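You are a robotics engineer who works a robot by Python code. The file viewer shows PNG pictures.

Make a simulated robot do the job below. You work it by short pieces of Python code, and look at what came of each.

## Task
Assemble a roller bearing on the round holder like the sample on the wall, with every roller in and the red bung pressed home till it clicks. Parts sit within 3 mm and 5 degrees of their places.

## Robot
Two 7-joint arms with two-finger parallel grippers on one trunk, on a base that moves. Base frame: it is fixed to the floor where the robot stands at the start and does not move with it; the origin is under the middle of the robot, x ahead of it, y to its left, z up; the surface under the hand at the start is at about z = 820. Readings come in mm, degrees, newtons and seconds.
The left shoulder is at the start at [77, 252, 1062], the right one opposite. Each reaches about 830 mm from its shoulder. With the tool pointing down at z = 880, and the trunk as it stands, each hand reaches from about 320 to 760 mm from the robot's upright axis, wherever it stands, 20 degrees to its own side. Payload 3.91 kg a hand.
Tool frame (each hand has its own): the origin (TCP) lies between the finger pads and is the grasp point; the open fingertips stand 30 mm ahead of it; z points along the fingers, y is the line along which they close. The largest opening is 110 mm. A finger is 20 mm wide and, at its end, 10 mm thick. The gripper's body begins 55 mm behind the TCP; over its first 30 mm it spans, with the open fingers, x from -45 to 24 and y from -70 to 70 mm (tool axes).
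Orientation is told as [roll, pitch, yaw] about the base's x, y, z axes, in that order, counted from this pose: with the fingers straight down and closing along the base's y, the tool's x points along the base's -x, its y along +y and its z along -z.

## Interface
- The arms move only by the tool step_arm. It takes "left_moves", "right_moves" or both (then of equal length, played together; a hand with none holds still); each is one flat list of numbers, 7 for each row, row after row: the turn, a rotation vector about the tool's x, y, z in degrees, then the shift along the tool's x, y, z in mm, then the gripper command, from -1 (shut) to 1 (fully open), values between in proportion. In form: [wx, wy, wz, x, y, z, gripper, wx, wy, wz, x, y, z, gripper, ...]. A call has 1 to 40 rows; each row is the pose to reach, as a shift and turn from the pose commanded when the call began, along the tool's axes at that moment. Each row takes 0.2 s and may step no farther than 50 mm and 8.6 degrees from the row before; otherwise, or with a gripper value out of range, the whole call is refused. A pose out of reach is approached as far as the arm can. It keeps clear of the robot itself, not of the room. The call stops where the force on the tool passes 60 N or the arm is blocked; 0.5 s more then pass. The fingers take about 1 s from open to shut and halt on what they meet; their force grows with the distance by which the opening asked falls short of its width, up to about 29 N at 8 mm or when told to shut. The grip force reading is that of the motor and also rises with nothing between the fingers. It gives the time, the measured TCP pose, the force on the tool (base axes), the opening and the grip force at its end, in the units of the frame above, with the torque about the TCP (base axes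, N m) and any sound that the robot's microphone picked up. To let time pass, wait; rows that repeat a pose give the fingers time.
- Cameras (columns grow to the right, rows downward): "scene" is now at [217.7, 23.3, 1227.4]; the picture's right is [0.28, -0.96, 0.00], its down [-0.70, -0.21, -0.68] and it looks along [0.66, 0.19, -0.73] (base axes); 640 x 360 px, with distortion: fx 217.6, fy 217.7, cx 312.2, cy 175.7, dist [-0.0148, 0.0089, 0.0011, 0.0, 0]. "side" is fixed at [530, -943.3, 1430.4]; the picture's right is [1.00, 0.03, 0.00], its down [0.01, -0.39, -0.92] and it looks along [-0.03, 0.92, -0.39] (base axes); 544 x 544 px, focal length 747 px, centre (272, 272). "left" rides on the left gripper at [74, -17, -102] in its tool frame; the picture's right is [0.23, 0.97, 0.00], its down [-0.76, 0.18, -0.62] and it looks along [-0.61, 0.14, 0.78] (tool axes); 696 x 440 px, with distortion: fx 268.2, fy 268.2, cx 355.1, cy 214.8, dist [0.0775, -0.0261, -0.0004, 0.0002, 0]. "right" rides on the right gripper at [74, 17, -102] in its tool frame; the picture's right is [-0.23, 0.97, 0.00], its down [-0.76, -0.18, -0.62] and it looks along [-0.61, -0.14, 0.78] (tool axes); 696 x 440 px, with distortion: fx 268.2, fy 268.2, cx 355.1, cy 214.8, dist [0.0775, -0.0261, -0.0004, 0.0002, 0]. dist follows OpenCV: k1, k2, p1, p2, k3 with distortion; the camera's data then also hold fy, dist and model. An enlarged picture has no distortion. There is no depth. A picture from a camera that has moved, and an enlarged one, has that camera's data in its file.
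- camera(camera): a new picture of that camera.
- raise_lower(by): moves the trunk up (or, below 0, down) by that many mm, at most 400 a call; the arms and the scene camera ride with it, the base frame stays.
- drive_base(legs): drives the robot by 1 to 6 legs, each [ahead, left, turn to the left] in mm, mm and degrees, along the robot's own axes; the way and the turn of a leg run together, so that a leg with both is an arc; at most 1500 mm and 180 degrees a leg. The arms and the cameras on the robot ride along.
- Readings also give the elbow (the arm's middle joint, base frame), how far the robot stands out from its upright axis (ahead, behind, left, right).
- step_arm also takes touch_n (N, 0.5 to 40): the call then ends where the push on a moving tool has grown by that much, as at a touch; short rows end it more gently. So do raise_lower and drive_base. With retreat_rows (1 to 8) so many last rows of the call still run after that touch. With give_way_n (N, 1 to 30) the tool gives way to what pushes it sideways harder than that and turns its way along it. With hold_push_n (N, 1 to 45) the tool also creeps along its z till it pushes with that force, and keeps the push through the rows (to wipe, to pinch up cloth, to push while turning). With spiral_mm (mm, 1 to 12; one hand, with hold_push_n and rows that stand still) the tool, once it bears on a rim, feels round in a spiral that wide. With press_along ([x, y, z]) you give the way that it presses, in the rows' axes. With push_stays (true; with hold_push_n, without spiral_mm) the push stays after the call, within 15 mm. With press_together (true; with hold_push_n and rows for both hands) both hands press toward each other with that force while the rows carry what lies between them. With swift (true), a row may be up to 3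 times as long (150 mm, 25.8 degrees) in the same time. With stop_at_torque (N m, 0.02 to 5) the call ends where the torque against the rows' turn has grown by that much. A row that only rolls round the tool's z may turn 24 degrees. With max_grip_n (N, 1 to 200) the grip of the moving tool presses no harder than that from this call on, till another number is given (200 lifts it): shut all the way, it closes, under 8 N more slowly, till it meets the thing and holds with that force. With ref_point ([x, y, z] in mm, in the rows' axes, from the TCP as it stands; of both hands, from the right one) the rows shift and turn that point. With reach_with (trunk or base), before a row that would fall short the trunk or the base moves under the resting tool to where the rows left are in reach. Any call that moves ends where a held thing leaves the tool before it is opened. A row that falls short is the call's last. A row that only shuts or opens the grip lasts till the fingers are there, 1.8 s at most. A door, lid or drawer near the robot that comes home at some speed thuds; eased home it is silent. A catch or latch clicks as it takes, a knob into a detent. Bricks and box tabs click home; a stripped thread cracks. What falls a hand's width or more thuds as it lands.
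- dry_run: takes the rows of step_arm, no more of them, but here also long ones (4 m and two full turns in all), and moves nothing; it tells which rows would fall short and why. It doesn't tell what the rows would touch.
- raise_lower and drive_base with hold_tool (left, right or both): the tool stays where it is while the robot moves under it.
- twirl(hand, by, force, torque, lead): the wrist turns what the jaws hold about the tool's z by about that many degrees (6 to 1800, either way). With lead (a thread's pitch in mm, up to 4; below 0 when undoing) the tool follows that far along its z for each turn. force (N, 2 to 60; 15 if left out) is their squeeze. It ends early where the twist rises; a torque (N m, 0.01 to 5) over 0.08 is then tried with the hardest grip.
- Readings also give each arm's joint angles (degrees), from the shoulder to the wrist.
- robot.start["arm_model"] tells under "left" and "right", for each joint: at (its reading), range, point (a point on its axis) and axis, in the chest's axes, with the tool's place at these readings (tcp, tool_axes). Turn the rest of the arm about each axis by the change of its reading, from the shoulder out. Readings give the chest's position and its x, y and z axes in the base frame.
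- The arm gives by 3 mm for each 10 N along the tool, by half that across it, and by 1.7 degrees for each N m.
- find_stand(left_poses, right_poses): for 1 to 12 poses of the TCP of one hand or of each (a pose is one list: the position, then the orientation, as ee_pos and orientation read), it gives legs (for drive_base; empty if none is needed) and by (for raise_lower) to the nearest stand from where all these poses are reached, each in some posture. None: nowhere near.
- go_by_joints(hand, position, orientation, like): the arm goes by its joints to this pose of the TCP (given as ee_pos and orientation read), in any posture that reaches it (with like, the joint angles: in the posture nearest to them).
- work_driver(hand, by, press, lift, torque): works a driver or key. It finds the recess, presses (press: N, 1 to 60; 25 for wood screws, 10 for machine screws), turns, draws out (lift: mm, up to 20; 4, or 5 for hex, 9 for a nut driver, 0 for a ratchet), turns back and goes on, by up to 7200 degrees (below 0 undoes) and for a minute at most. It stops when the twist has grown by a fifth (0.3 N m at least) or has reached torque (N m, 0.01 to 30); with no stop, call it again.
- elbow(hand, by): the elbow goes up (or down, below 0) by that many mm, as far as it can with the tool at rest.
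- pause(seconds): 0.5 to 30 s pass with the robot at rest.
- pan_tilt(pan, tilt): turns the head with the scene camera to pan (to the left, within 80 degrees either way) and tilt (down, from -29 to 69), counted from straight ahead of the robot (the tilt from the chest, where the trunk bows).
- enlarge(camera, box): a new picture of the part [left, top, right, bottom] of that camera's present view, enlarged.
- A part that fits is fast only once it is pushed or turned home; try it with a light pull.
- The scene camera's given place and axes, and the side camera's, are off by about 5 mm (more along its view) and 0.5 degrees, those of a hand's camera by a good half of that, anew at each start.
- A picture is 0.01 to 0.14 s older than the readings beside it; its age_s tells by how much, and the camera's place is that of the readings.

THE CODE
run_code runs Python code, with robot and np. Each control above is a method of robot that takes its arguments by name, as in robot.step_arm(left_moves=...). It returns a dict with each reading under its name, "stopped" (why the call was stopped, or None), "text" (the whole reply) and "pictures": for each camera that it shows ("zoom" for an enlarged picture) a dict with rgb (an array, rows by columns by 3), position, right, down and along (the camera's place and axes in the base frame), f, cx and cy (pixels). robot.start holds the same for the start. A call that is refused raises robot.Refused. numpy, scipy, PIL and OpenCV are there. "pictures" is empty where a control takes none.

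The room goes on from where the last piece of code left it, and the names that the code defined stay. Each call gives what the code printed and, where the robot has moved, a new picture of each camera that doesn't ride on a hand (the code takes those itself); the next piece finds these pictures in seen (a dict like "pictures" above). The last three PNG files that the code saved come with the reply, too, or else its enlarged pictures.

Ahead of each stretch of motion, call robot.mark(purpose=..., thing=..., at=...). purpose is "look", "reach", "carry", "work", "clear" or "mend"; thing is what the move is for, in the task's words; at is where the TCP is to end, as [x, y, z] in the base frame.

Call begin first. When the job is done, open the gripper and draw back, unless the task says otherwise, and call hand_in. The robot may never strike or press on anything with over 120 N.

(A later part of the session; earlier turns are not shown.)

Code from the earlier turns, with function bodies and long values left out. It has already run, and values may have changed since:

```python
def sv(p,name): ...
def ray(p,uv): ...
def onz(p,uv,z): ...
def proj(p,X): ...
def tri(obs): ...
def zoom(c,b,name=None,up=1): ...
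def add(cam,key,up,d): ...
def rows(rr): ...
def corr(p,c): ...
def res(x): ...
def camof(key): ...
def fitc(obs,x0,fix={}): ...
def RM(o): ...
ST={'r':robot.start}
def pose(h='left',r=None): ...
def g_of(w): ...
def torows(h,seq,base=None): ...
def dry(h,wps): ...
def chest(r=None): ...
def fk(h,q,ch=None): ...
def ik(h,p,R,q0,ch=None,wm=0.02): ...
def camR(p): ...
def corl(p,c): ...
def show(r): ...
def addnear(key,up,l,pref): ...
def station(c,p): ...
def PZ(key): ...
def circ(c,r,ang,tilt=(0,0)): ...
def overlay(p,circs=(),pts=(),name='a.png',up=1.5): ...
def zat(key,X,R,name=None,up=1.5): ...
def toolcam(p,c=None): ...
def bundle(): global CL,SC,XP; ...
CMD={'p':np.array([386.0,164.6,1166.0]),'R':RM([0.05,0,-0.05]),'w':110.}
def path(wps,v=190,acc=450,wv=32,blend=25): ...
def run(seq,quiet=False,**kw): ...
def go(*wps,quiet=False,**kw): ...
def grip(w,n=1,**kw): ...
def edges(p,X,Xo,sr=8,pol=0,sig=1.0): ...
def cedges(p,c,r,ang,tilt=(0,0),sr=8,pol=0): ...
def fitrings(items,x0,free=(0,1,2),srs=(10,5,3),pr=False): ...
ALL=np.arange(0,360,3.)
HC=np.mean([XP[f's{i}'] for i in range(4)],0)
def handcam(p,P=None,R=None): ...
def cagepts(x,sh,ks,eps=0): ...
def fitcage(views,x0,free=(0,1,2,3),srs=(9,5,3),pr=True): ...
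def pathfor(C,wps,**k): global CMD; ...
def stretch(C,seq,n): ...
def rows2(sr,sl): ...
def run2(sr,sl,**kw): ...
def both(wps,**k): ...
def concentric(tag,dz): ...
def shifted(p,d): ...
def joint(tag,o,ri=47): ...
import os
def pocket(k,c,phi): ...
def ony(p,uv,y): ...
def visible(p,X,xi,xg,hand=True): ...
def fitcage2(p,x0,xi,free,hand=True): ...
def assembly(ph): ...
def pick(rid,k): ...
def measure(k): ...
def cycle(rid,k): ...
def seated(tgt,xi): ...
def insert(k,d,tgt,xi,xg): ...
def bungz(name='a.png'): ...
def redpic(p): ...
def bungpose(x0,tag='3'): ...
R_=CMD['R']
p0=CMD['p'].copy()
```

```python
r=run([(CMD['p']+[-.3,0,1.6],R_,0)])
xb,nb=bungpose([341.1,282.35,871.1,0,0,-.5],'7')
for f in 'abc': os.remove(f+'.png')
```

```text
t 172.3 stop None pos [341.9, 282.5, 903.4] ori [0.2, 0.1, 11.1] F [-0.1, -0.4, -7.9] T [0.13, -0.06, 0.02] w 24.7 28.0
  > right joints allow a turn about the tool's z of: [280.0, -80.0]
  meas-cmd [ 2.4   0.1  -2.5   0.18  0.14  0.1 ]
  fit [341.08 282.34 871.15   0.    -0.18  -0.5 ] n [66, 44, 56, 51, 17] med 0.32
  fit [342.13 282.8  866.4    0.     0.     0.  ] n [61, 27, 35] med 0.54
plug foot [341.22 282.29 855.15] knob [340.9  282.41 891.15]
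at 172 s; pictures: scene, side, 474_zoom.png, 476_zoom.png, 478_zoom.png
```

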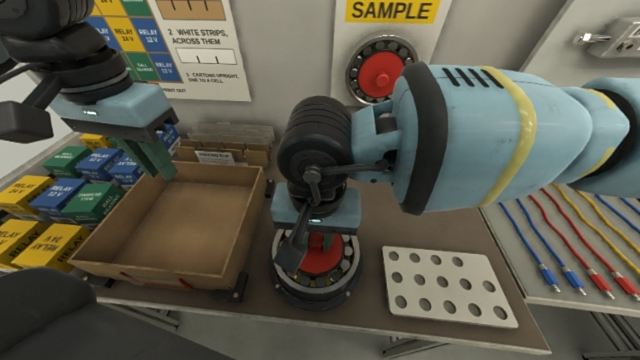

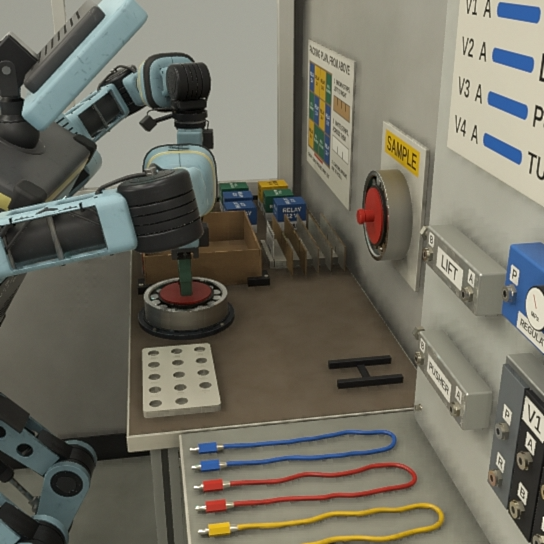

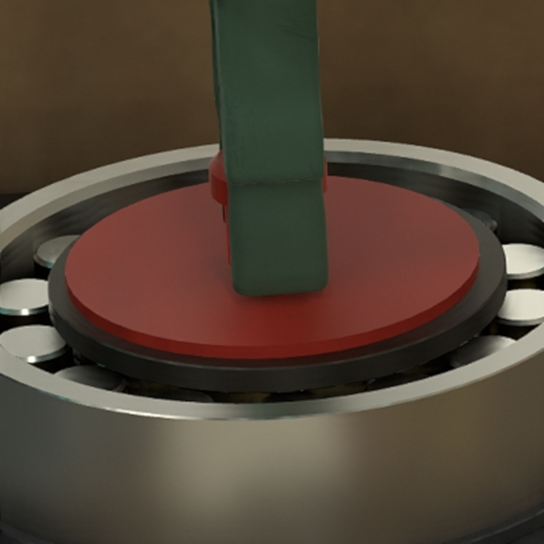

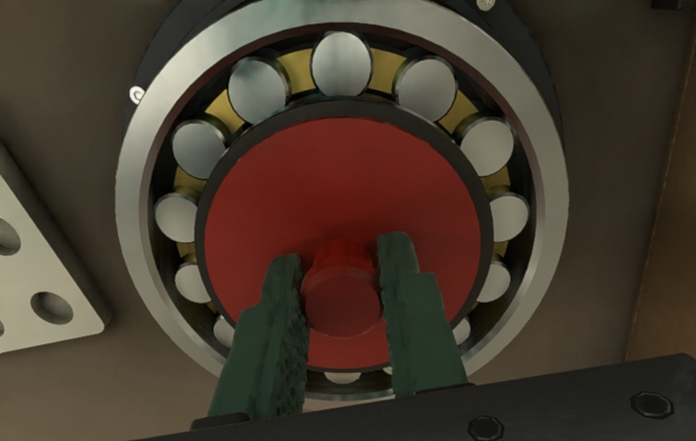

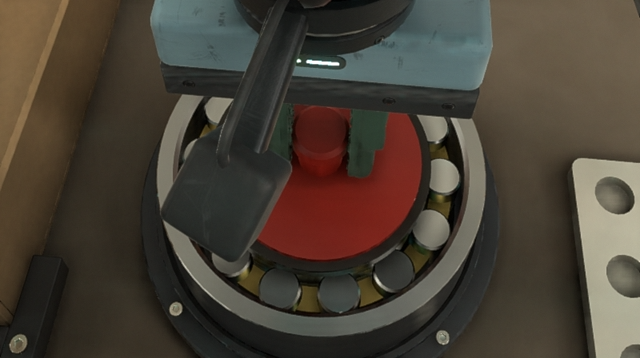

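```python
p0=CMD['p']+[0,0,-2.2];E=np.array([390,120,1010.])
robot.mark(purpose='clear',thing='red bung',at=list(E))
run([(p0,R_,0),(p0,R_,40),(p0,R_,48)],quiet=True)
print(ST['r']['right_gripper_width'])
if ST['r']['right_gripper_width']>32:
    go((p0+[0,0,65],None,70,120),(E,None,90),blend=25)
    p=zat('sc_end',HC+[0,0,35],88,'a.png',1.8)
    xo=fitrings([(p,75.2,-.3,ALL,-1),(p,67.8,0,ALL,0)],[341.4,282.2,867.3],srs=(6,3,2),free=(0,1,2,4,5),pr=True)
    ps=zat('side_end',HC+[0,0,30],90,'b.png',1.8)
    fitrings([(ps,75.2,-.3,ALL,-1)],[341.4,282.2,867.6],srs=(6,3,2),free=(0,2,4,5),pr=True)
    fitrings([(redpic(ps),46.1,0,np.r_[np.arange(15,80,2.),np.arange(120,185,2.)],-1),(redpic(p),46.1,0,np.arange(-70,100,3.),-1),(p,10.9,24.9,ALL,0)],[341.1,282.35,871.1],free=(0,1,2,4,5),srs=(6,3,2),pr=True)
    print('holder',HC)
```

```text
47.8
t 175.5 stop None pos [391.2, 121.5, 1009.8] ori [-0.2, -0.2, 11.1] F [1.4, 0.5, 0.4] T [-0.02, 0.01, -0.02] w 89.7 0.0
  > right joints allow a turn about the tool's z of: [290.0, -60.0]
  meas-cmd [ 1.2   1.5  -0.2  -0.16 -0.23  0.1 ]
  fit [341.45 282.23 867.68   0.    -0.18  -0.  ] n [120, 114] med 0.15
  fit [341.49 282.2  867.55   0.     0.1   -0.29] n [97] med 0.2
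  fit [341.15 282.38 871.64   0.    -0.02  -1.  ] n [43, 56, 111] med 0.18
holder [341.31 282.75 830.43]
at 175 s; pictures: scene, side, a.png, b.png
```

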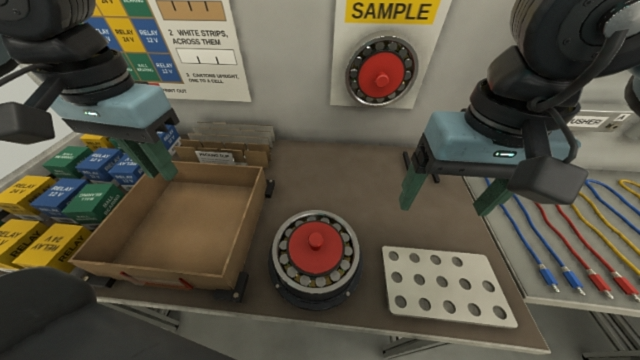

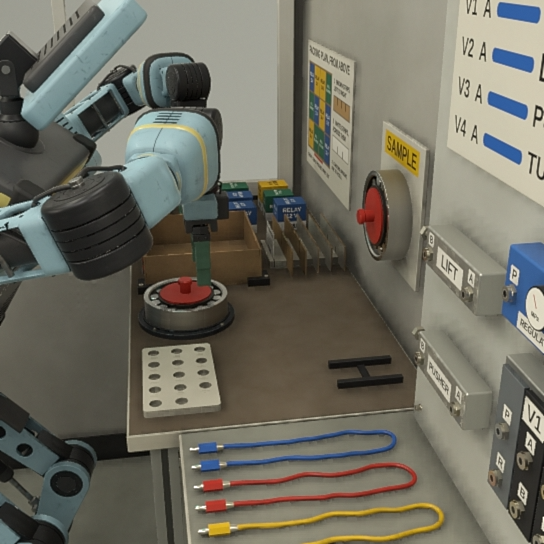

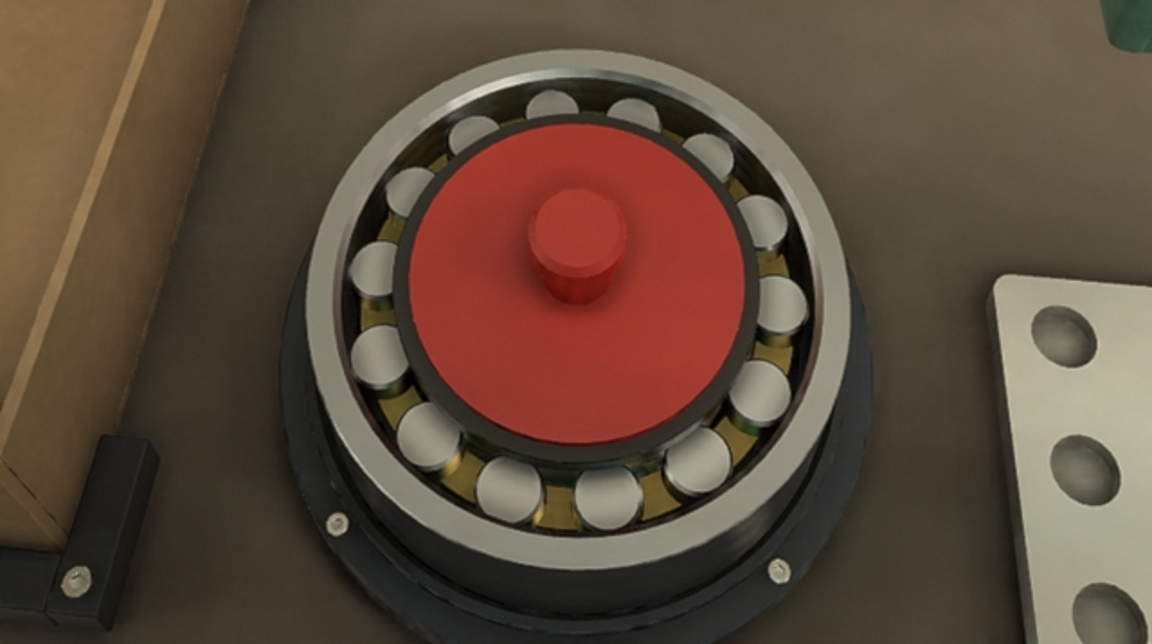

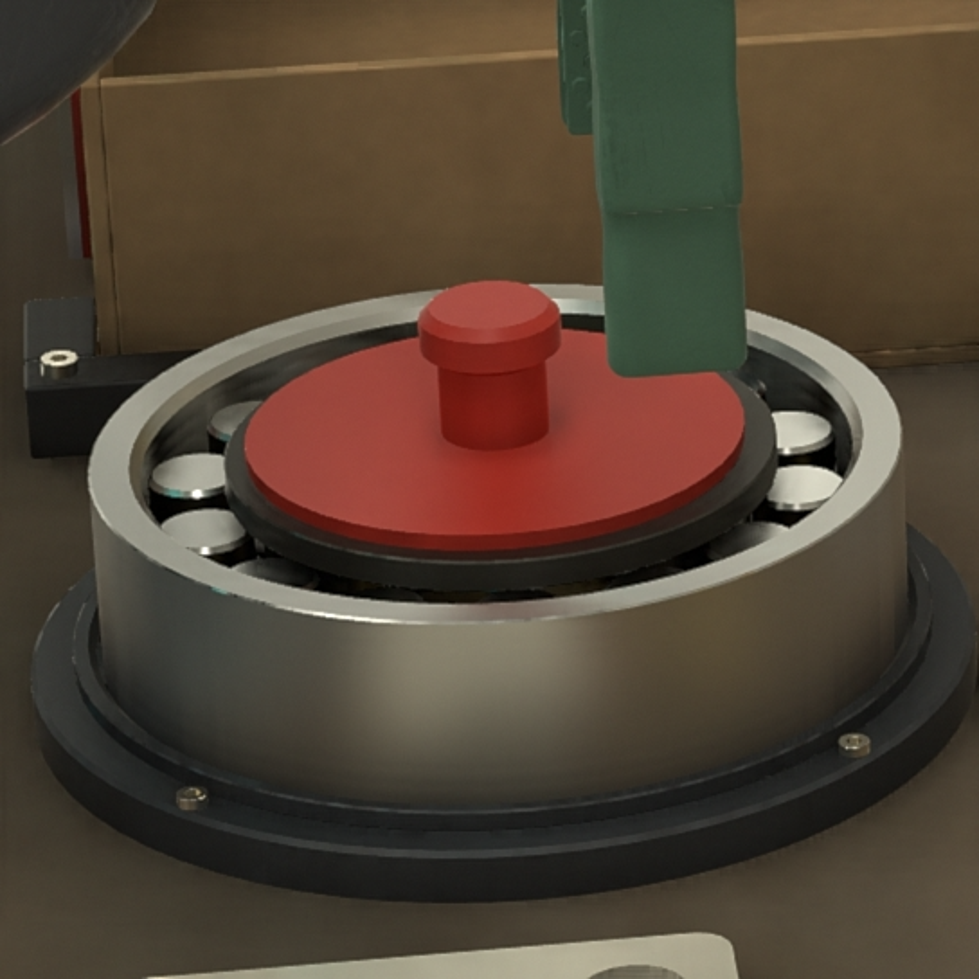

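Request:
hand_in()

```text
Handed in.
```

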